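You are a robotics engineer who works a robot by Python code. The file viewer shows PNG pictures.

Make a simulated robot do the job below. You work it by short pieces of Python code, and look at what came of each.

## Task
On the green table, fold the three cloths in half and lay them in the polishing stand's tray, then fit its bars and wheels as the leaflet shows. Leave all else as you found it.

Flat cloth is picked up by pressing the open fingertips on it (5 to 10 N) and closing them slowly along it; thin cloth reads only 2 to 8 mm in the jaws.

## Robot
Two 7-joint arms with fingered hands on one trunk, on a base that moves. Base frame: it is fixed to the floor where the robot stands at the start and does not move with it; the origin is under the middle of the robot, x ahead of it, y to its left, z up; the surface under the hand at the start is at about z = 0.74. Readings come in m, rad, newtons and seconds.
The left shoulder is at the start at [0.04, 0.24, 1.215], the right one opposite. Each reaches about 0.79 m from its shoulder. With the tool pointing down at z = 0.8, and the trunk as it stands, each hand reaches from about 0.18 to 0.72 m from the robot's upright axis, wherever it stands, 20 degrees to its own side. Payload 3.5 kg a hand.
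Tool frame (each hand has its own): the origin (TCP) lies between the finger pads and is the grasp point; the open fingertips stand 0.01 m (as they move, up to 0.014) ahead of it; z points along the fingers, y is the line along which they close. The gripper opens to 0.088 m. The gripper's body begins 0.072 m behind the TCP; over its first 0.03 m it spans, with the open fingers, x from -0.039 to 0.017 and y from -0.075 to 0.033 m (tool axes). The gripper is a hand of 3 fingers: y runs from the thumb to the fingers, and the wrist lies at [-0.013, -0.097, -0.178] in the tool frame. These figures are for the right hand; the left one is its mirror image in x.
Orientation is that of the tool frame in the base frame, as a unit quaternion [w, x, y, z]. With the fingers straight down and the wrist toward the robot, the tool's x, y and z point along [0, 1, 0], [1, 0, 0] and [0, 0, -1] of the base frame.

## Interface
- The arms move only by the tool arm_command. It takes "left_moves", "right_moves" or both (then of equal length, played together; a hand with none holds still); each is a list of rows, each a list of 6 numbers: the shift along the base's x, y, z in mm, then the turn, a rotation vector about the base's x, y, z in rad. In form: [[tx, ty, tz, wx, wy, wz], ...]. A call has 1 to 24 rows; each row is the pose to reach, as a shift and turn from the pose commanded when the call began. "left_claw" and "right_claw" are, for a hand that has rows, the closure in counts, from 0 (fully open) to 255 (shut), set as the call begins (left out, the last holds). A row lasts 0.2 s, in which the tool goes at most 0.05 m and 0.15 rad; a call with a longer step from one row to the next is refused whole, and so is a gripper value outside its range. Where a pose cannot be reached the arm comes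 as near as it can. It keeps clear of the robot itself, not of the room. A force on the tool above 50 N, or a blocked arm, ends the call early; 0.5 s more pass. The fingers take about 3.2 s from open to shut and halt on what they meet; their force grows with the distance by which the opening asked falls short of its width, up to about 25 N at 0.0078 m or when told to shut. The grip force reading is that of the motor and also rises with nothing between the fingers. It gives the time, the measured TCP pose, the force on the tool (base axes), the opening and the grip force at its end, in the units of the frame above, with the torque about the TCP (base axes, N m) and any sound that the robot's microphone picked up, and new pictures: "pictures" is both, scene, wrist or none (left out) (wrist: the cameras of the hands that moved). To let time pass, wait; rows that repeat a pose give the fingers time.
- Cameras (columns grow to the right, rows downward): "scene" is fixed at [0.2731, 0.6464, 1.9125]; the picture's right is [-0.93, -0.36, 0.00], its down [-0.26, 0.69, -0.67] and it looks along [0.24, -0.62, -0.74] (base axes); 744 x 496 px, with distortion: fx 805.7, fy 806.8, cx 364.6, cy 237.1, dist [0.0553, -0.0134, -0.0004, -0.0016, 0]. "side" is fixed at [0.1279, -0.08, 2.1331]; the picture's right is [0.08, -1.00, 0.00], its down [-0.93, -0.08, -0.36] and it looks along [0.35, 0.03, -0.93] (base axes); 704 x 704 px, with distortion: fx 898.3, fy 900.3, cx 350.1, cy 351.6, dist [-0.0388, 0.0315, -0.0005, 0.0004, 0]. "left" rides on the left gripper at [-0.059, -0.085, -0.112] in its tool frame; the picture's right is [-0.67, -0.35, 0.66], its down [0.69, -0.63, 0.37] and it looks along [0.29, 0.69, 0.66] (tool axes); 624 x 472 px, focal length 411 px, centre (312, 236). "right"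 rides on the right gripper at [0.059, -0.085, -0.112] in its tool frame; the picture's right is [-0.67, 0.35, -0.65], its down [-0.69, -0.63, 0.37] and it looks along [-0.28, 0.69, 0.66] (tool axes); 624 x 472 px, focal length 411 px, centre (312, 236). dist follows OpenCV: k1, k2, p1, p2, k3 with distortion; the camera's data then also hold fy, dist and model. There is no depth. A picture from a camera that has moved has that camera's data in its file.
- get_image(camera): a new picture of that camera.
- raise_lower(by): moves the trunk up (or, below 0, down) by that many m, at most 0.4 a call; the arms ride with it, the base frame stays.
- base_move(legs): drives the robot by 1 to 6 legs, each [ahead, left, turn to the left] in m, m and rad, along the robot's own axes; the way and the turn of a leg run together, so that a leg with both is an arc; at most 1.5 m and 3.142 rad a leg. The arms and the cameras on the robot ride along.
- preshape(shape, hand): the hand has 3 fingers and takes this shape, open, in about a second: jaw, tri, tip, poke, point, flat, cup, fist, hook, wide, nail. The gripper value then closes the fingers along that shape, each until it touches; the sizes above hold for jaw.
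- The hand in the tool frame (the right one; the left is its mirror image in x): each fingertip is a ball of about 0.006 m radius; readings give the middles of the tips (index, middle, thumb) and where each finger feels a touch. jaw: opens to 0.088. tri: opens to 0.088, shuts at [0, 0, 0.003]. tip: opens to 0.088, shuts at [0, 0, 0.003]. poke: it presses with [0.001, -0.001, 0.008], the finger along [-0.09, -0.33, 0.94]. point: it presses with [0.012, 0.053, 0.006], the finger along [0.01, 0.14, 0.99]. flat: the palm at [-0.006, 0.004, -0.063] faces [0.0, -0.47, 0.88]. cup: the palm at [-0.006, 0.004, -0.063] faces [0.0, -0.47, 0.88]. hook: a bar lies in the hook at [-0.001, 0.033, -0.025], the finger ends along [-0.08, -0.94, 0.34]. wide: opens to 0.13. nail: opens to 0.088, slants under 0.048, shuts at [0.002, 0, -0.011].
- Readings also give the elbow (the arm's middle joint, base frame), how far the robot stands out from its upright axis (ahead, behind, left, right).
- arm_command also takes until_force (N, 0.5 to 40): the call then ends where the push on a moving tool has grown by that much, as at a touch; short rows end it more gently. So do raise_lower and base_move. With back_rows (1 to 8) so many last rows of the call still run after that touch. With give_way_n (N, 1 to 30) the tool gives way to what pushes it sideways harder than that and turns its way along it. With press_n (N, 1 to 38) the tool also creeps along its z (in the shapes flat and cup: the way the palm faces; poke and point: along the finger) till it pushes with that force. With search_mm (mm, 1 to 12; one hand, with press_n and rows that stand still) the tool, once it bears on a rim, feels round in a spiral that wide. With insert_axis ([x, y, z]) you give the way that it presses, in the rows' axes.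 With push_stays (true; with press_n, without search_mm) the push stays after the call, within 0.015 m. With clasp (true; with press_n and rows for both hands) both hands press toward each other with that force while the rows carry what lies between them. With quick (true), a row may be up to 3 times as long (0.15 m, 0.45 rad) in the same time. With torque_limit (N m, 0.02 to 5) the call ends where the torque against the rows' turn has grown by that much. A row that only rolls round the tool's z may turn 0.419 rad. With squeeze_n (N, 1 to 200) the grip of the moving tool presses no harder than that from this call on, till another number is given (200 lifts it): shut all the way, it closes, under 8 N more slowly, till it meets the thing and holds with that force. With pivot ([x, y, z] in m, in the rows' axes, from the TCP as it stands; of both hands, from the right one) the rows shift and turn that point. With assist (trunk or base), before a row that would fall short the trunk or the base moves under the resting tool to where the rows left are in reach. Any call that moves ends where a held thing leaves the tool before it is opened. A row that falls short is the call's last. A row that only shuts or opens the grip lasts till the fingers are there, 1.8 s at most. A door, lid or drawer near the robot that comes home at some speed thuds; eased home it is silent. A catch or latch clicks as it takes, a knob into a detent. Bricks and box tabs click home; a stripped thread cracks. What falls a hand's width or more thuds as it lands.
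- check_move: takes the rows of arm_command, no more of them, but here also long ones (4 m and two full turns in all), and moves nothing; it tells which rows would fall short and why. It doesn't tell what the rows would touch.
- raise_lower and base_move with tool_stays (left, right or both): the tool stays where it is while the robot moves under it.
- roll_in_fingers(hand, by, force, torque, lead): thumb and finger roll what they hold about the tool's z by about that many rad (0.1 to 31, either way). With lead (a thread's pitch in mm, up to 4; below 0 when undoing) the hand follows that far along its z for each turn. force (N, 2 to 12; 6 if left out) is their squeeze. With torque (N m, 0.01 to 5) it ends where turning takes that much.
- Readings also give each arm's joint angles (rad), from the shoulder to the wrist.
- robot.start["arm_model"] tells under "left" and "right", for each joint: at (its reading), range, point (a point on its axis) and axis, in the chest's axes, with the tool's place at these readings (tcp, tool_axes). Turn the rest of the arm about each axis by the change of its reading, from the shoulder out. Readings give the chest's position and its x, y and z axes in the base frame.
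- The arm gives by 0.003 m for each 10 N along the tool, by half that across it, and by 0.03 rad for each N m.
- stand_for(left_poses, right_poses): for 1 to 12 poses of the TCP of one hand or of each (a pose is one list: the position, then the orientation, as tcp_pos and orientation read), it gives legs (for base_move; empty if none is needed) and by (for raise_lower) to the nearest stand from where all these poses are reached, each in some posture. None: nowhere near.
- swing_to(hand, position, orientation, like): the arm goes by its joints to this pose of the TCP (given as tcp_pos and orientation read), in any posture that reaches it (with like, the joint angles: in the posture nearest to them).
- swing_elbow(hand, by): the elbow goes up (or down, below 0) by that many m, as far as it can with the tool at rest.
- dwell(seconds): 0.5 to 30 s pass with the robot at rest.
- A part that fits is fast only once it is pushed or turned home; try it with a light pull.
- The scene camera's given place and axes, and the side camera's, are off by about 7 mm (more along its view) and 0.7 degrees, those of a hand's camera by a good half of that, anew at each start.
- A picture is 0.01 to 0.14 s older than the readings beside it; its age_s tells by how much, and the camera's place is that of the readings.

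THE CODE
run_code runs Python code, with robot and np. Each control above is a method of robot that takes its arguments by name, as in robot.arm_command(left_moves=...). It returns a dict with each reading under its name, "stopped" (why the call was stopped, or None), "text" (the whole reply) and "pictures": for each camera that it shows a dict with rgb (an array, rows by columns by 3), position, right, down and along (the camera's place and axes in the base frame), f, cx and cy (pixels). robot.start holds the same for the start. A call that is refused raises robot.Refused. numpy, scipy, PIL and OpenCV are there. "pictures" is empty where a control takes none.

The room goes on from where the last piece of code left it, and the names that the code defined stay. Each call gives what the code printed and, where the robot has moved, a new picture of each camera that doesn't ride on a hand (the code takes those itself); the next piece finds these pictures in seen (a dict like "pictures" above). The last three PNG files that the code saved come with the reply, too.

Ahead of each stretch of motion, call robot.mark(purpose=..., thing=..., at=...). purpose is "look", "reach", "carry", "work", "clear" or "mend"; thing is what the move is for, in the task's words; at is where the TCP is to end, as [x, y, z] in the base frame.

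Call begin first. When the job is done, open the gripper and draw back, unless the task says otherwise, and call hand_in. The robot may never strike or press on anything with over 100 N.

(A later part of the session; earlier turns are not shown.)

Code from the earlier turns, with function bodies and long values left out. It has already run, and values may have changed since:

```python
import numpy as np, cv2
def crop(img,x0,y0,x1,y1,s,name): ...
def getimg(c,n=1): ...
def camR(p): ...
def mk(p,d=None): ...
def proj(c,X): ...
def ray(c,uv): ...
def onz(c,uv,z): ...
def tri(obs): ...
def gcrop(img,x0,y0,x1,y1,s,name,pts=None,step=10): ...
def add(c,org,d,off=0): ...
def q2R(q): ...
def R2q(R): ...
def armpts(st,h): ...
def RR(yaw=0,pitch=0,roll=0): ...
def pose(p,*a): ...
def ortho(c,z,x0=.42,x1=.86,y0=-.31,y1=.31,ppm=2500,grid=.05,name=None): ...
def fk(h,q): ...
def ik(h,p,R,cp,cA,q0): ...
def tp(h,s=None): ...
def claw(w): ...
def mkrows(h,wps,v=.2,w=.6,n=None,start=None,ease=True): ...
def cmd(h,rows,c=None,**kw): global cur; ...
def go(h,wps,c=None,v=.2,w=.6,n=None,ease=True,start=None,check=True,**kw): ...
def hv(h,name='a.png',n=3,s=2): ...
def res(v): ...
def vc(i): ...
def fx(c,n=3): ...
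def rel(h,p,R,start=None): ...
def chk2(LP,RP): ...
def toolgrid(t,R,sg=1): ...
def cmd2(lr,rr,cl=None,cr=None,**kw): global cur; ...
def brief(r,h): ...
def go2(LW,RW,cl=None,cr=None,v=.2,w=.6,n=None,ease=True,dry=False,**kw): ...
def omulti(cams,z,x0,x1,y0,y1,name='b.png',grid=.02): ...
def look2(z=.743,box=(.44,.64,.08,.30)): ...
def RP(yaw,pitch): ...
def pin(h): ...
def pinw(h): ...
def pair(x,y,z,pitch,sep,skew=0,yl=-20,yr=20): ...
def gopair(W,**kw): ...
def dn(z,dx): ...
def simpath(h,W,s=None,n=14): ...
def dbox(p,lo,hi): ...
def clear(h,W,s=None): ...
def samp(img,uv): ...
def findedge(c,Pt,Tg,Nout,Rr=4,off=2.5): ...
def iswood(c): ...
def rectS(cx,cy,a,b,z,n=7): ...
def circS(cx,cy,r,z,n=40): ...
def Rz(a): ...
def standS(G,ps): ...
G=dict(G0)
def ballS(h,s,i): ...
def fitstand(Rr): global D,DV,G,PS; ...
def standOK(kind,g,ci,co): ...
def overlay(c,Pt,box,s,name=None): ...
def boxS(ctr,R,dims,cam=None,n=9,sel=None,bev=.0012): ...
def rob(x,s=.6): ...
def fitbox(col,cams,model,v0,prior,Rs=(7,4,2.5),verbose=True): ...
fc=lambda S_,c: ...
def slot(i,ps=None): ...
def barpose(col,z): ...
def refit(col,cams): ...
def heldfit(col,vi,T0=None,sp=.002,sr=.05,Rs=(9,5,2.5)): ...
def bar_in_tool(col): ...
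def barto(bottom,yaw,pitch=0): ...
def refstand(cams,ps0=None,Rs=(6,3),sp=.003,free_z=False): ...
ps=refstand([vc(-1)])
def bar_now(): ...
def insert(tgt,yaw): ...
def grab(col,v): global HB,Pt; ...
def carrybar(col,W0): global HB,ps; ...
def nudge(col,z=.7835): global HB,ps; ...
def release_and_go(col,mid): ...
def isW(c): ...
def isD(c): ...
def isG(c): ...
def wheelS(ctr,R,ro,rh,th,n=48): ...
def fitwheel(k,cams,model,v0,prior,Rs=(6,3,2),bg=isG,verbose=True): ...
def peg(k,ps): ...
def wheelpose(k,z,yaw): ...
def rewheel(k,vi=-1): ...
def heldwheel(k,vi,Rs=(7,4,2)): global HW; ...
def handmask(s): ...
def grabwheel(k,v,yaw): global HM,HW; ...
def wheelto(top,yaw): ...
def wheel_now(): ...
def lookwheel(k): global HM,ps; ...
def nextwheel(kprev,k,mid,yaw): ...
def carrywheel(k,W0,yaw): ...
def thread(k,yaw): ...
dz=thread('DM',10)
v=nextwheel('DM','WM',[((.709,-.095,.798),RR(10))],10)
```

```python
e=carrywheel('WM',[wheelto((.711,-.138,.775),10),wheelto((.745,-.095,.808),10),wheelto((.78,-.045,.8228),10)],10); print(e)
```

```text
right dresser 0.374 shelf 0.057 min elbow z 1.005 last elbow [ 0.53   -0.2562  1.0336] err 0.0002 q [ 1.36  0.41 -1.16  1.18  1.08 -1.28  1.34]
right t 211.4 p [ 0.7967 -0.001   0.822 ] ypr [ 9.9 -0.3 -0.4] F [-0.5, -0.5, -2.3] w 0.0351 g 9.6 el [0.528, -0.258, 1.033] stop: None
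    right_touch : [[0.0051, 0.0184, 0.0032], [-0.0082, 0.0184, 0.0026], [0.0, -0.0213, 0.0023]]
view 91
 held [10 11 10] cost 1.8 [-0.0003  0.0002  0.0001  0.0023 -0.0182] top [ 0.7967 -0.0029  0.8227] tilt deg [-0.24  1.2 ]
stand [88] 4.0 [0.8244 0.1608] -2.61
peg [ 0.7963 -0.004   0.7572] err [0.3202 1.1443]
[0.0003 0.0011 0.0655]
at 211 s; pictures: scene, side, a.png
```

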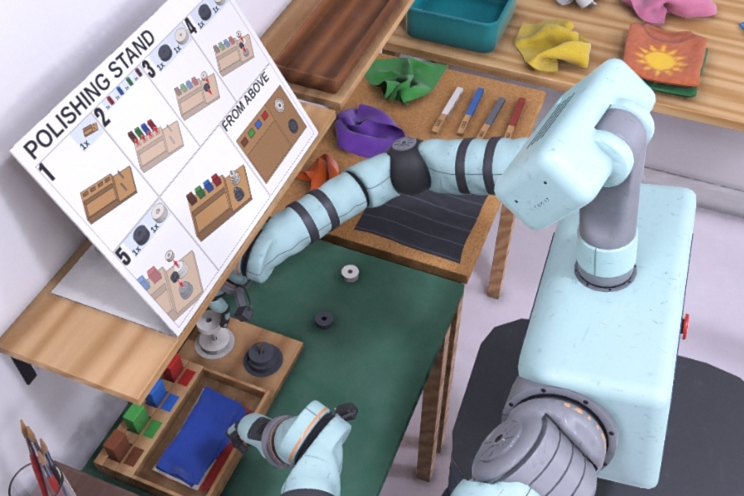

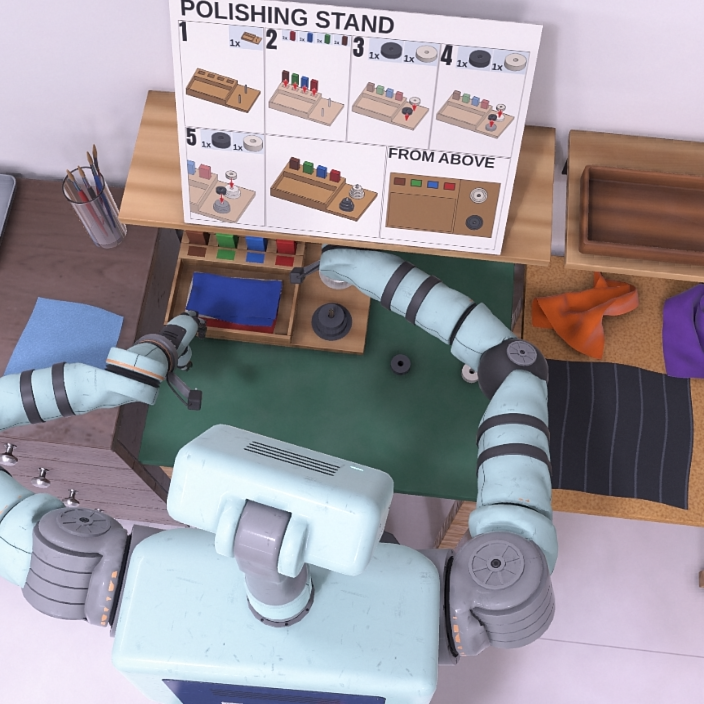

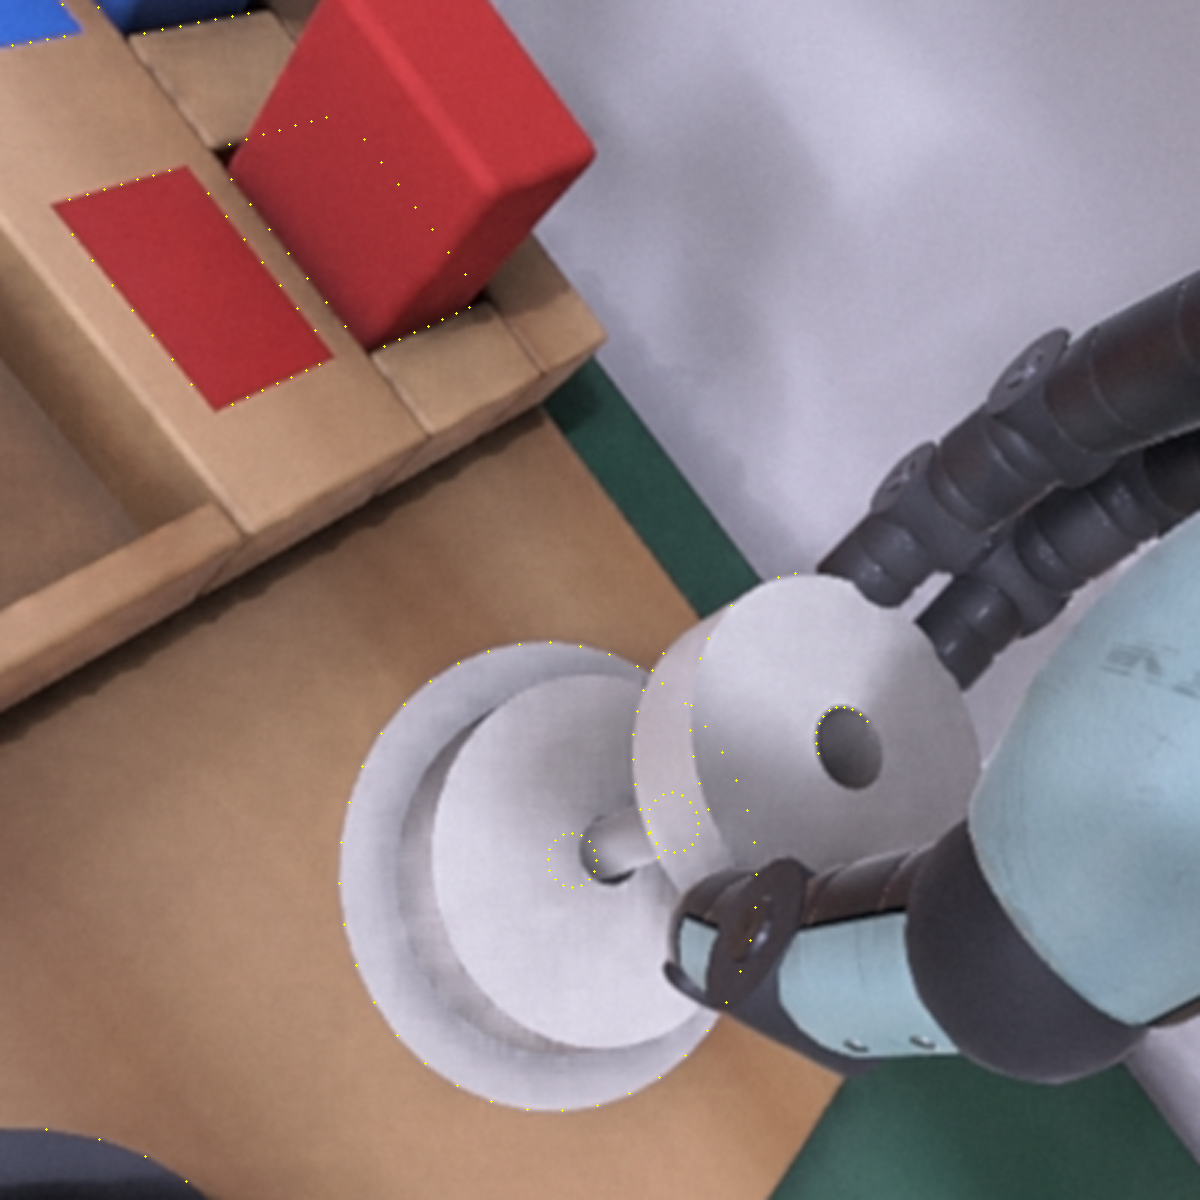

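```python
dz=thread('WM',10); print(dz)
```

```text
right t 214.2 p [ 0.7973 -0.002   0.7795] ypr [ 9.9 -0.5  0.6] F [-0.9, -0.1, 0.4] w 0.0354 g 9.8 el [0.521, -0.25, 1.012] stop: stopped in row 10 (right hand): the force on the tool changed by as much as was asked; the commanded pose now lies on the row's line, as far along as the tool got
    right_touch : [[0.005, 0.0195, 0.0028], [-0.0087, 0.0189, 0.003], [0.0002, -0.0211, 0.0018]]
wheel top [ 0.7973 -0.0039  0.7801] expected 0.7796667149440291
view 92
0.0004620631116987201
at 214 s; pictures: scene, side, a.png
```

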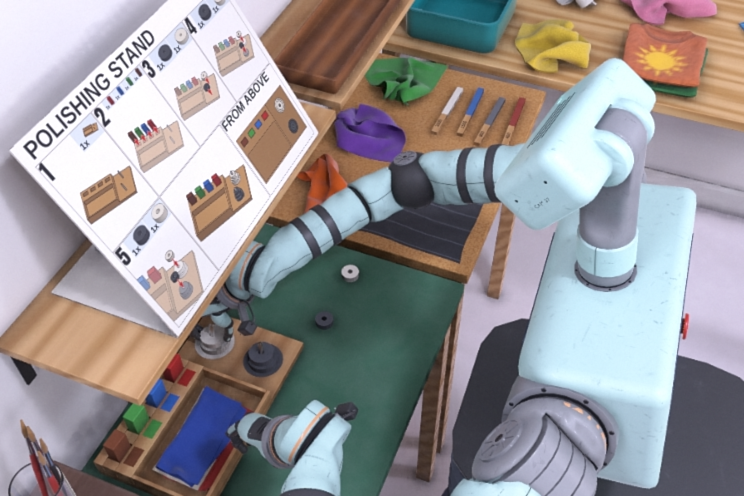

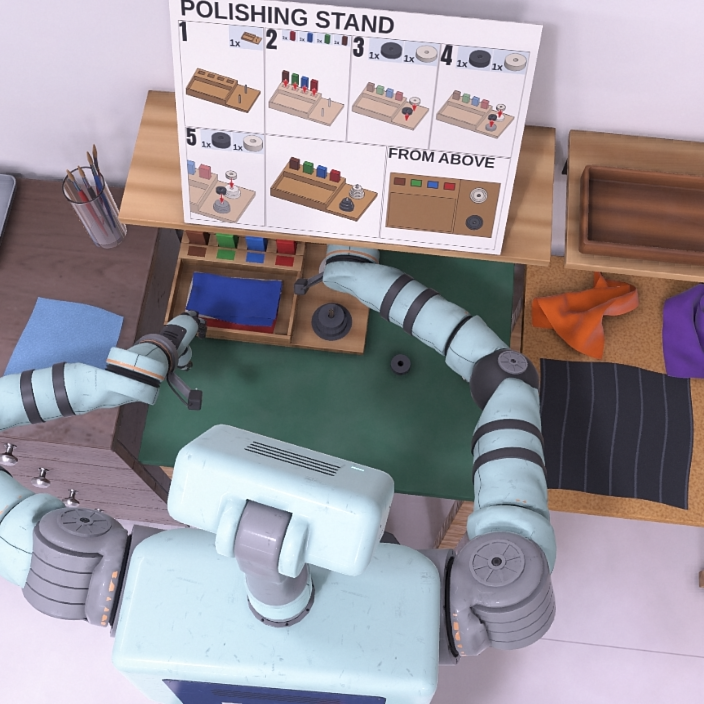

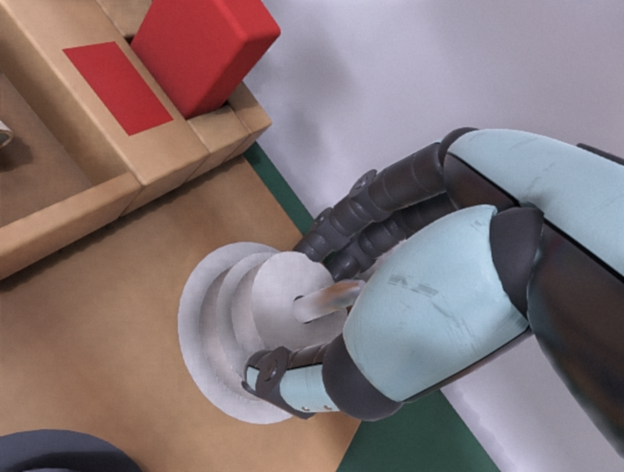

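```python
v=nextwheel('WM','DS',[((.755,-.085,.808),RR(10)),((.66,-.114,.792),RR(10))],10); print(v)
```

```text
right t 215.6 p [ 0.7966 -0.002   0.7788] ypr [ 9.9 -0.5  0.6] F [-0.2, 0.0, -0.1] w 0.0542 g 0.1 el [0.521, -0.251, 1.012] stop: None
    right_mean force : [-0.53, 0.09, 0.1]
right dresser 0.363 shelf 0.07 min elbow z 0.996 last elbow [ 0.4491 -0.413   0.9962] err 0.0001 q [ 0.98  0.88 -1.18  2.02  0.86 -1.46  1.7 ]
right t 218.6 p [ 0.6373 -0.1174  0.7753] ypr [9.9 0.3 0.1] F [1.4, 0.1, 0.1] w 0.0461 g 0.0 el [0.447, -0.416, 0.9949] stop: None
view 93
DS [[38, 24, 15]] cost 1.7 [ 0.6385 -0.1176  0.7531  0.016   0.0047  0.0119]
[ 0.6385 -0.1176  0.7531  0.016   0.0047  0.0119]
at 219 s; pictures: scene, side, a.png
```

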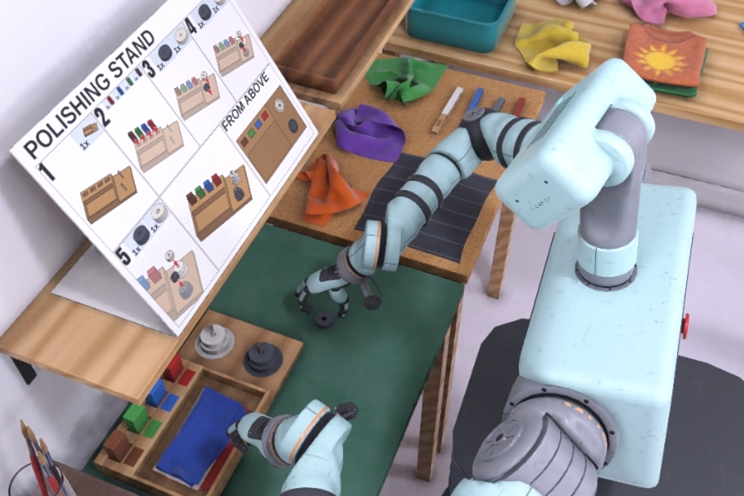

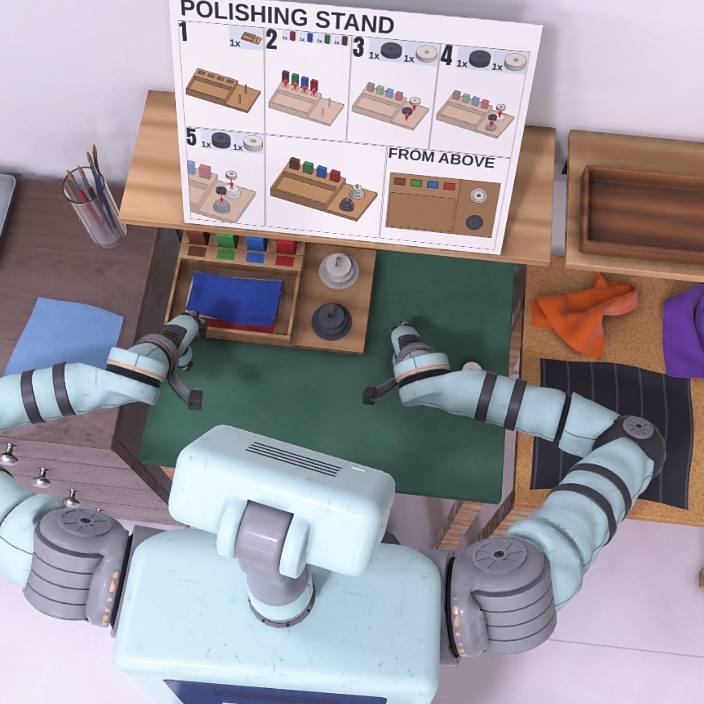

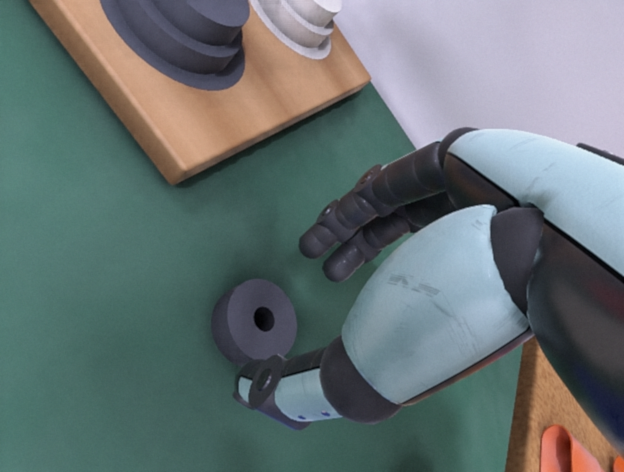

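```python
grabwheel('DS',v,10)
```

```text
right t 219.6 p [ 0.6384 -0.1161  0.7515] ypr [10.3 -0.2  0.1] F [0.3, 0.5, 1.2] w 0.0461 g 0.1 el [0.444, -0.411, 0.984] stop: None
right t 221.3 p [ 0.6383 -0.1161  0.7515] ypr [10.3 -0.2  0.1] F [0.3, 0.5, 1.3] w 0.0249 g 10.4 el [0.444, -0.411, 0.984] stop: None
    right_mean force : [0.26, 0.47, 1.21]
    right_touch : [[0.0042, 0.0136, 0.0033], [-0.008, 0.0142, 0.0027], [-0.0002, -0.0161, 0.0021]]
[[0.0055, 0.0175, 0.0025], [-0.009, 0.018, 0.0024], [0.0005, -0.0198, 0.0024]]
view 94
 held [10  7 10] cost 1.1 [-0.0003 -0.0004 -0.0001  0.0031 -0.0015] top [ 0.6382 -0.118   0.7531] tilt deg [0.16 0.12]
at 221 s; pictures: scene, side, a.png
```

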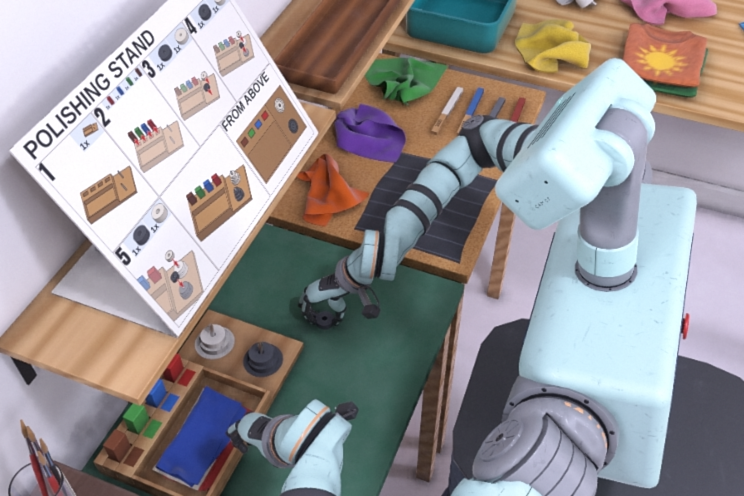

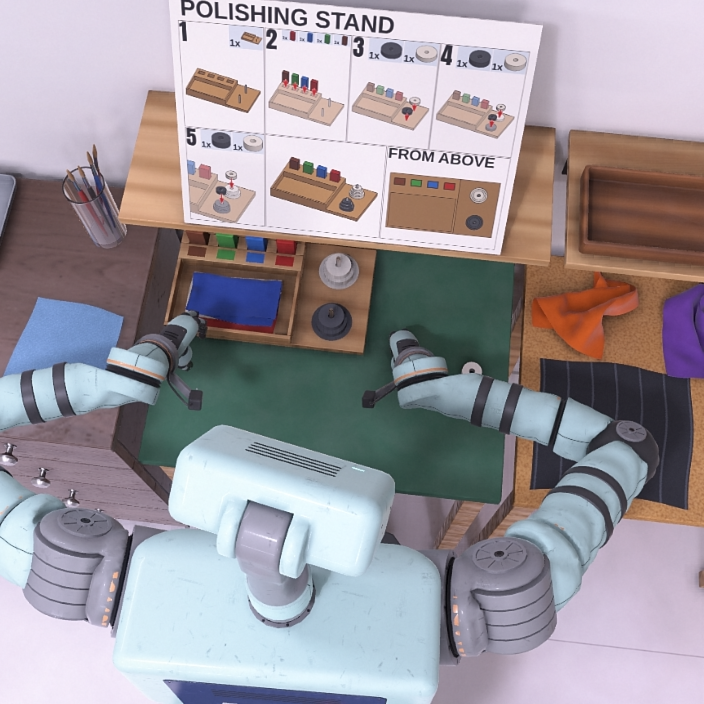

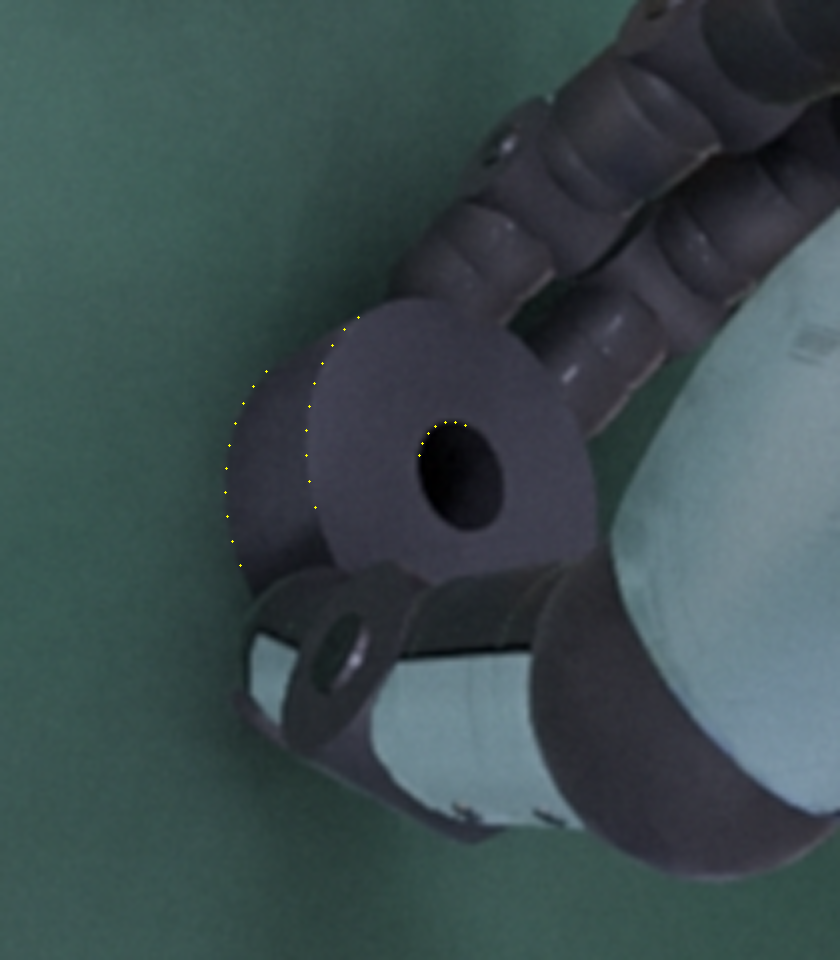

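```python
e=carrywheel('DS',[wheelto((.640,-.116,.775),10),wheelto((.66,-.08,.808),10),wheelto((.684,-.038,.8228),10)],10); print(e)
```

```text
right dresser 0.371 shelf 0.097 min elbow z 0.987 last elbow [ 0.5133 -0.2982  1.0071] err 0.0002 q [ 1.23  0.52 -1.16  1.66  1.03 -1.59  1.69]
right t 223.5 p [0.7033 0.004  0.8216] ypr [ 9.8 -0.   0. ] F [-1.9, -1.8, -1.4] w 0.0244 g 9.9 el [0.512, -0.298, 1.007] stop: None
    right_touch : [[0.0051, 0.0135, 0.0027], [-0.0076, 0.0144, 0.0028], [-0.0004, -0.0164, 0.0027]]
view 95
 held [4 8 9] cost 1.3 [ 0.0002 -0.0004 -0.0002 -0.0051 -0.0136] top [0.7027 0.0022 0.8234] tilt deg [-0.51  0.89]
stand [106] 4.0 [0.8244 0.1611] -2.55
peg [0.7025 0.0006 0.7572] err [0.2771 1.6118]
[0.0003 0.0016 0.0662]
at 224 s; pictures: scene, side, a.png
```

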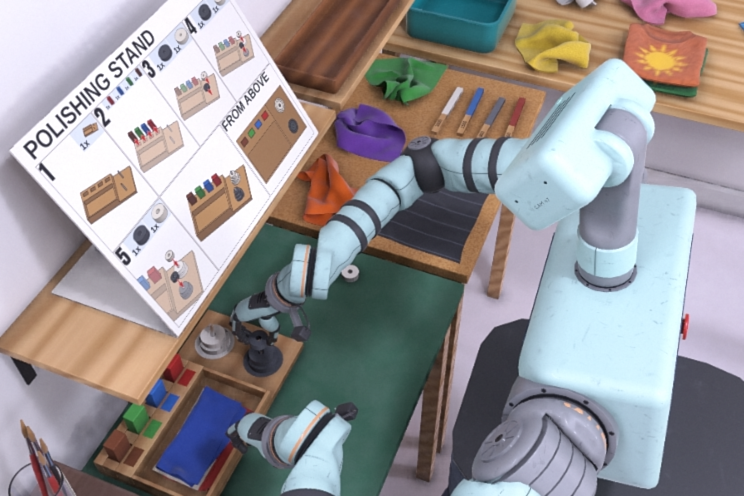

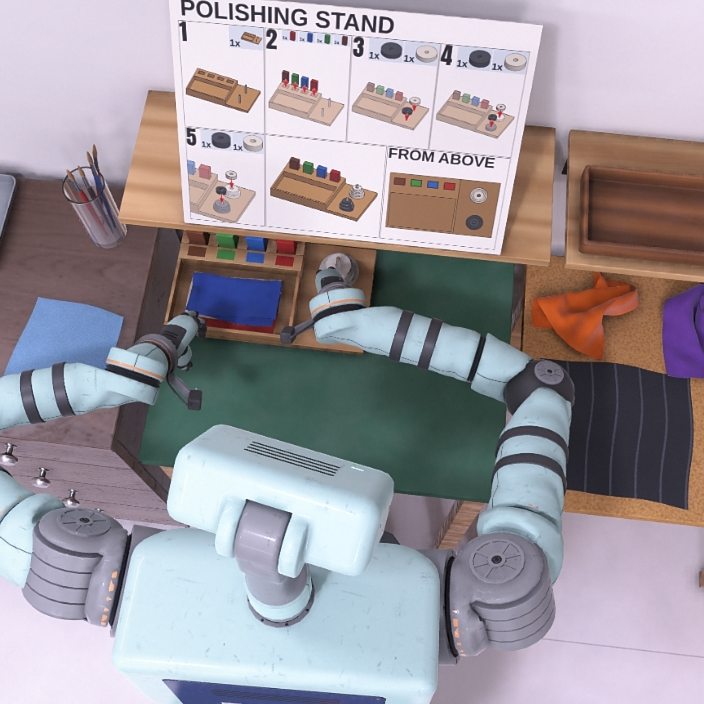

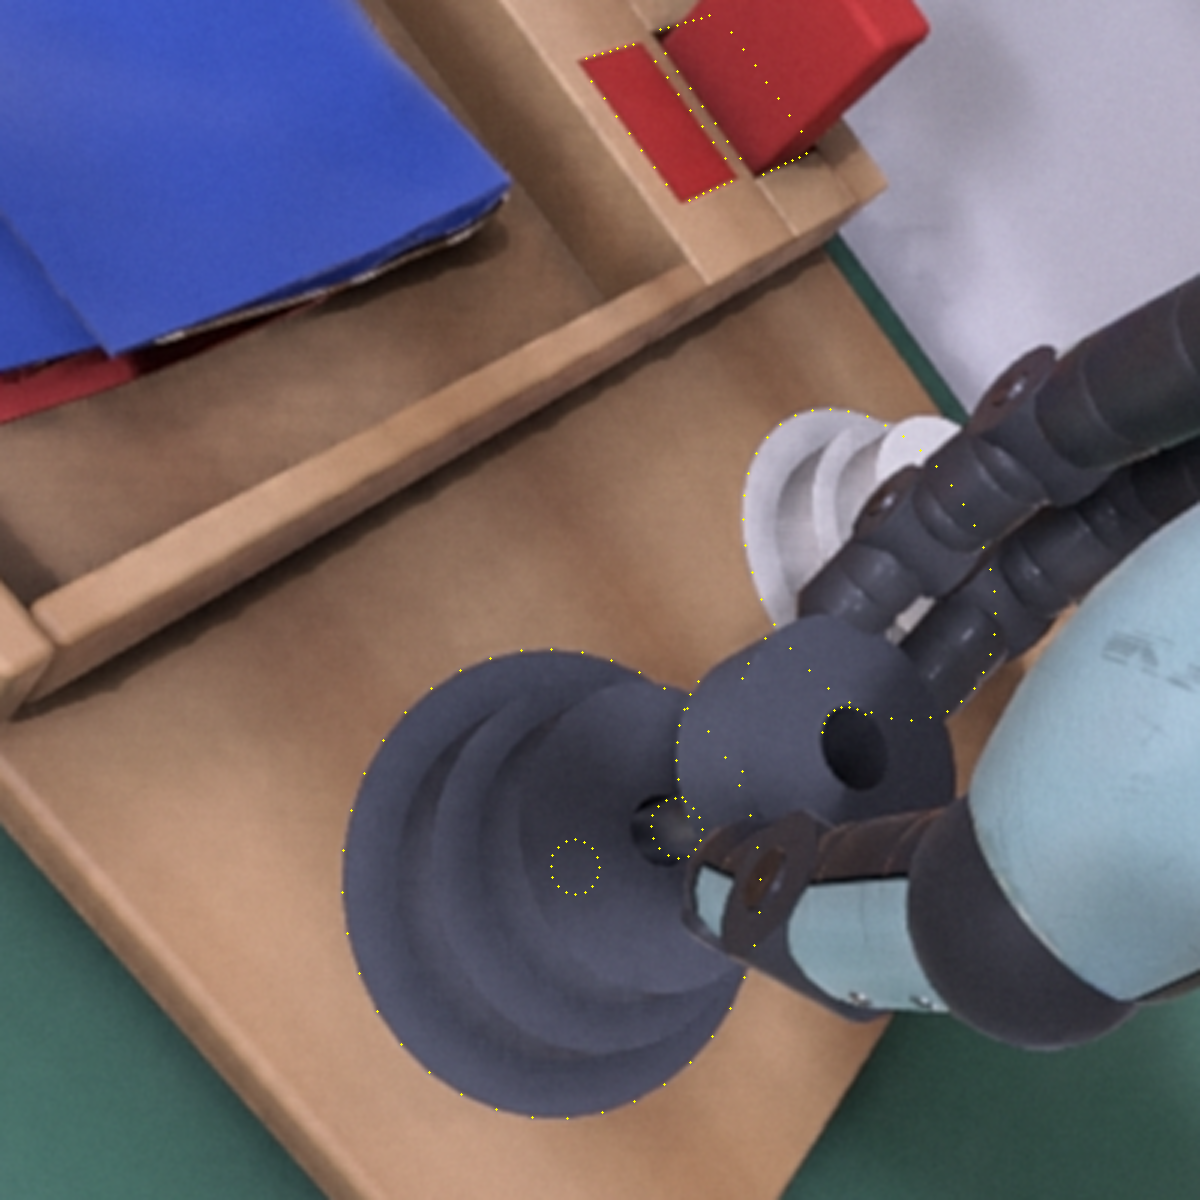

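```python
dz=thread('DS',10); print(dz)
```

```text
right t 225.4 p [0.7023 0.0015 0.7997] ypr [10.2 -0.3  1.2] F [1.7, 0.4, -2.2] w 0.0238 g 9.7 el [0.506, -0.301, 0.995] stop: stopped in row 7 (right hand): the force on the tool changed by as much as was asked; the commanded pose now lies on the row's line, as far along as the tool got
    right_touch : [[0.0041, 0.0141, 0.0029], [-0.0079, 0.0141, 0.0033], [0.0005, -0.0156, 0.003]]
wheel top [ 0.7018 -0.0003  0.8014] expected 0.7916667149440291
view 96
0.00975643813089522
at 225 s; pictures: scene, side, a.png
```

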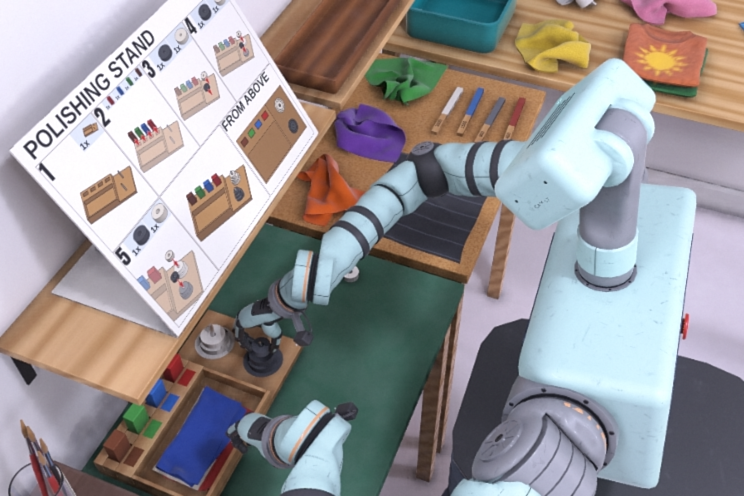

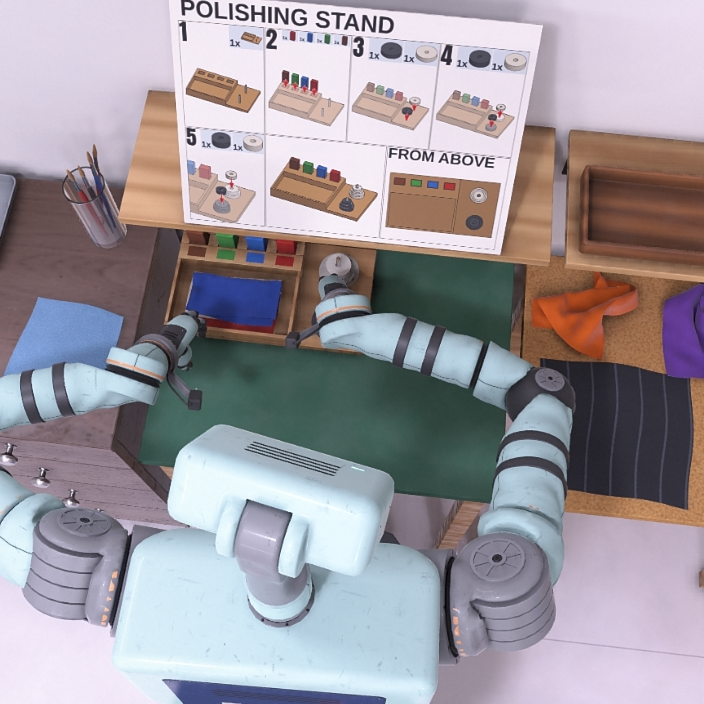

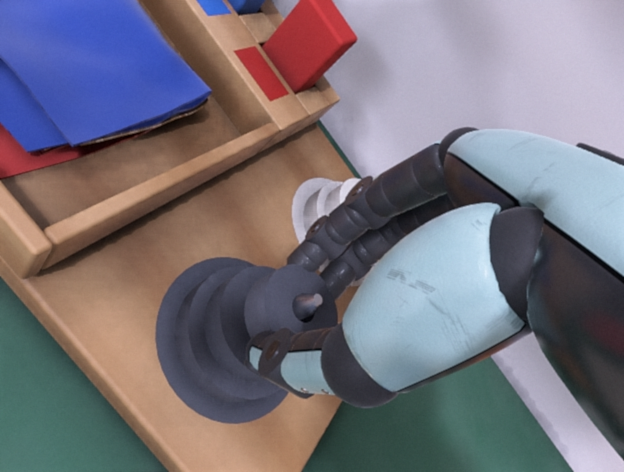

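```python
pg=peg('D',ps); zt=G['zp']+.036-.003
e=np.array(rel('right',*wheelto([pg[0],pg[1],zt],10))); print(e)
r=cmd('right',[e*i/3 for i in (1,2,3)],until_force=8)
print(wheel_now()[0],zt); hv('right',s=1)
```

```text
[  0.7016   0.9171 -11.2654  -0.005    0.0001  -0.0039]
right t 226.4 p [0.7033 0.003  0.791 ] ypr [ 9.8 -0.3  0.8] F [-0.4, 1.4, 3.5] w 0.0232 g 10.1 el [0.505, -0.296, 0.991] stop: None
    right_touch : [[0.0036, 0.0136, 0.0026], [-0.0079, 0.0146, 0.0032], [0.0003, -0.0163, 0.0026]]
[0.7028 0.0012 0.7927] 0.790166714944029
view 97
at 226 s; pictures: scene, side, a.png
```

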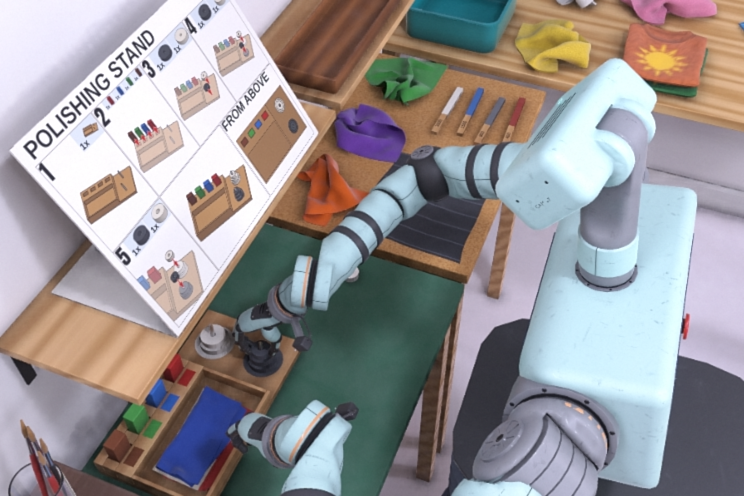

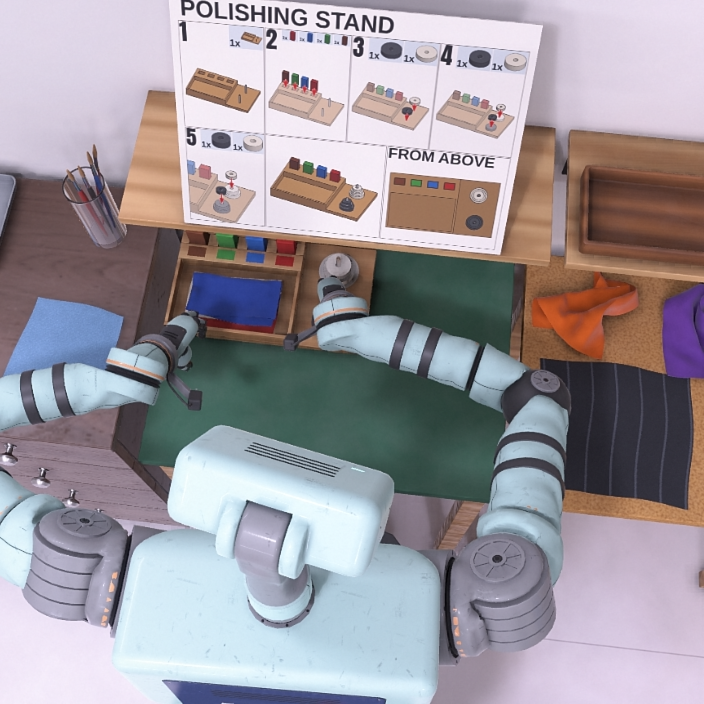

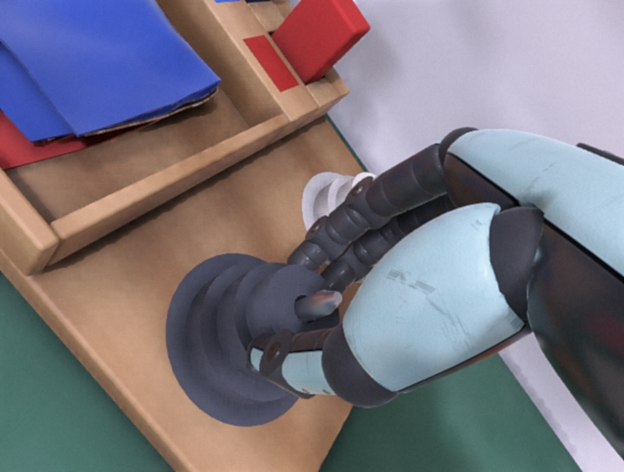

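```python
v=nextwheel('DS','WS',[((.685,-.11,.815),RR(10)),((.641,-.215,.792),RR(10))],10); print(v)
```

```text
right t 227.8 p [0.703  0.0023 0.7896] ypr [ 9.8 -0.4  0.8] F [-1.3, 1.4, -0.7] w 0.0461 g 0.0 el [0.504, -0.297, 0.99] stop: None
    right_mean force : [-0.98, 0.99, 1.87]
right dresser 0.364 shelf 0.093 min elbow z 0.996 last elbow [ 0.3831 -0.4875  1.0369] err 0.0001 q [ 0.81  1.21 -1.07  2.08  0.83 -1.13  1.45]
right t 231.8 p [ 0.6335 -0.2325  0.7745] ypr [ 9.9 -0.2  0. ] F [0.7, 1.0, -1.4] w 0.0461 g 0.0 el [0.381, -0.489, 1.033] stop: None
view 98
WS [[34, 24, 15]] cost 0.6 [ 0.6338 -0.2347  0.753   0.0161  0.0047  0.0119]
[ 0.6338 -0.2347  0.753   0.0161  0.0047  0.0119]
at 232 s; pictures: scene, side, a.png
```

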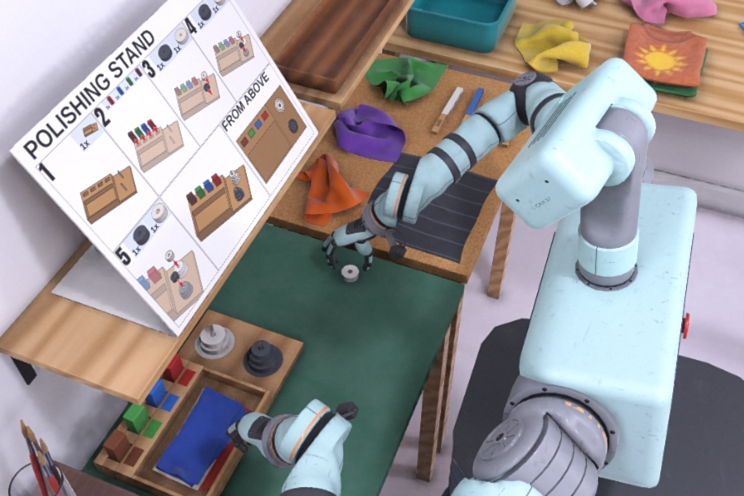

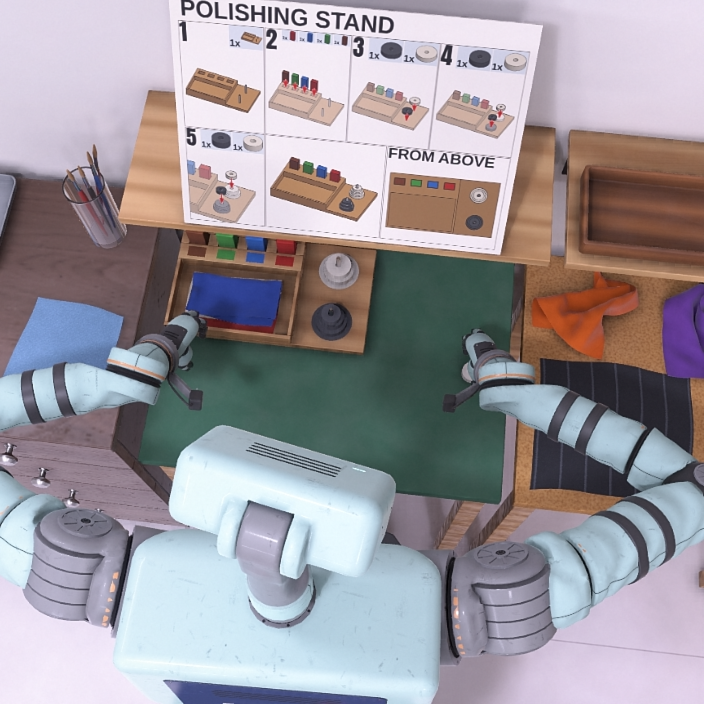

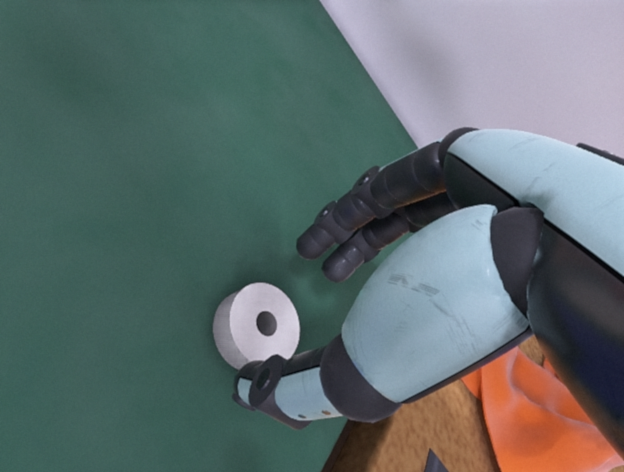

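```python
grabwheel('WS',v,10)
```

```text
right t 232.7 p [ 0.6333 -0.233   0.7516] ypr [ 9.9 -0.2  0. ] F [0.6, -0.3, 0.0] w 0.0461 g 0.0 el [0.38, -0.485, 1.022] stop: None
right t 234.3 p [ 0.6334 -0.2333  0.7515] ypr [ 9.9 -0.2  0. ] F [0.6, -0.2, 0.6] w 0.0264 g 10.3 el [0.38, -0.485, 1.022] stop: None
    right_mean force : [0.45, -0.21, 0.35]
    right_touch : [[0.0056, 0.0137, 0.0034], [-0.0083, 0.0148, 0.0035], [-0.0015, -0.0156, 0.002]]
[[0.0048, 0.0181, 0.0025], [-0.0093, 0.0187, 0.0037], [-0.0002, -0.0191, 0.0018]]
view 99
 held [10  7 10] cost 1.4 [-0.0012 -0.0004  0.0001  0.0161  0.0152] top [ 0.6336 -0.2359  0.753 ] tilt deg [ 1.06 -0.7 ]
at 234 s; pictures: scene, side, a.png
```

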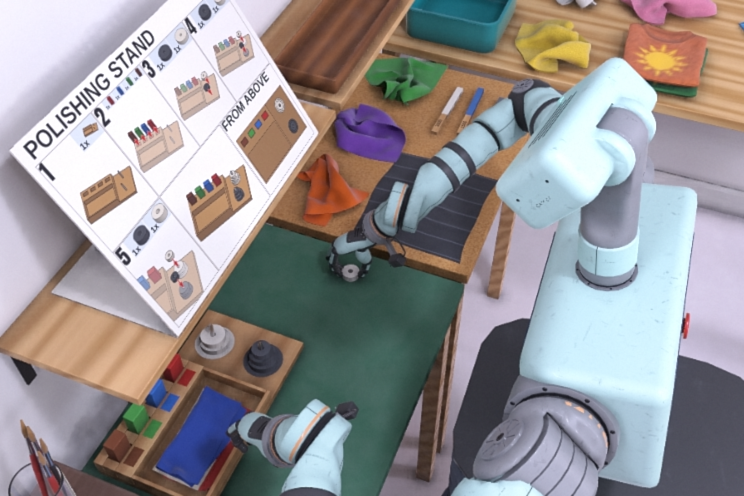

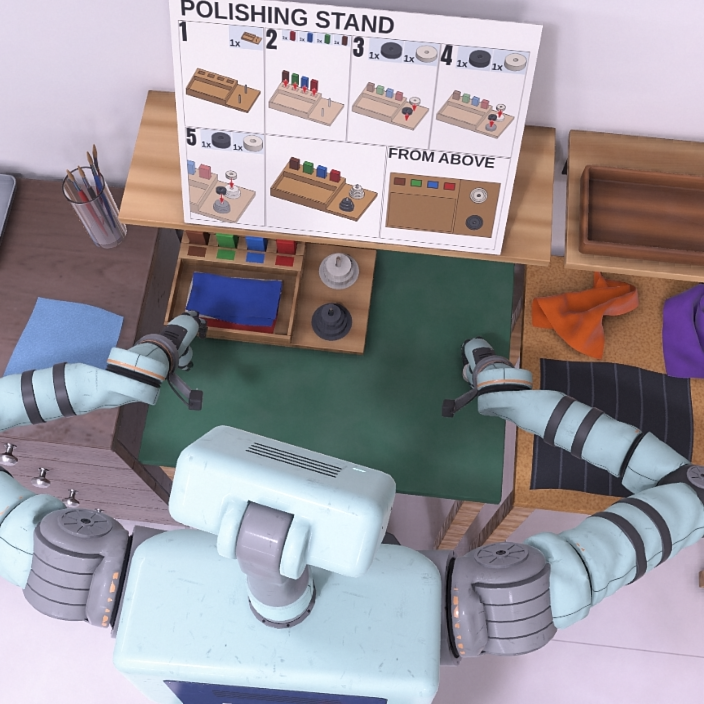

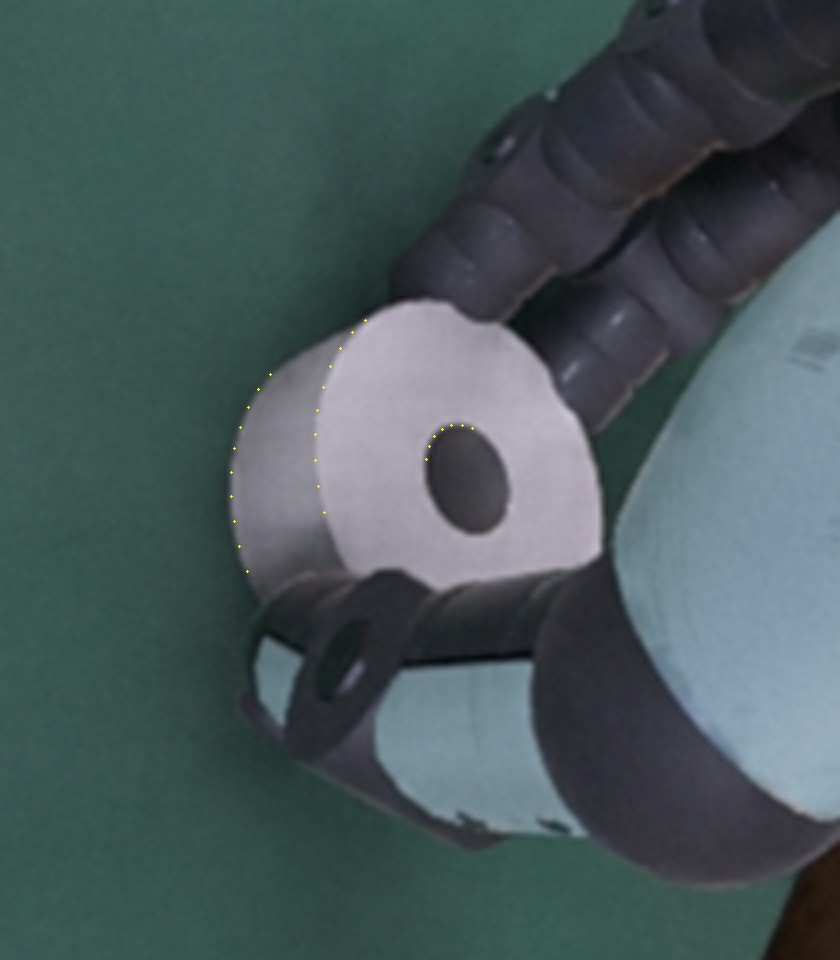

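```python
e=carrywheel('WS',[wheelto((.636,-.233,.775),10),wheelto((.70,-.15,.808),10),wheelto((.77,-.05,.8228),10)],10); print(e)
```

```text
right dresser 0.371 shelf 0.062 min elbow z 1.016 last elbow [ 0.5261 -0.2553  1.0236] err 0.0 q [ 1.33  0.39 -1.12  1.19  1.02 -1.31  1.34]
right t 238.3 p [0.796  0.0002 0.8217] ypr [10.2  1.1 -0.7] F [-1.4, -0.7, -1.0] w 0.0264 g 10.3 el [0.5239, -0.258, 1.022] stop: None
    right_touch : [[0.0038, 0.014, 0.003], [-0.0077, 0.0148, 0.0028], [-0.0007, -0.0162, 0.0025]]
view 100
 held [10  7 10] cost 1.3 [-0.0003 -0.0002  0.0001  0.0062  0.0076] top [ 0.7961 -0.0028  0.8231] tilt deg [ 0.14 -0.53]
stand [92] 4.8 [0.8241 0.1609] -2.55
peg [ 0.7962 -0.004   0.7572] err [-0.1215  1.212 ]
[-0.0001  0.0012  0.0659]
at 238 s; pictures: scene, side, a.png
```

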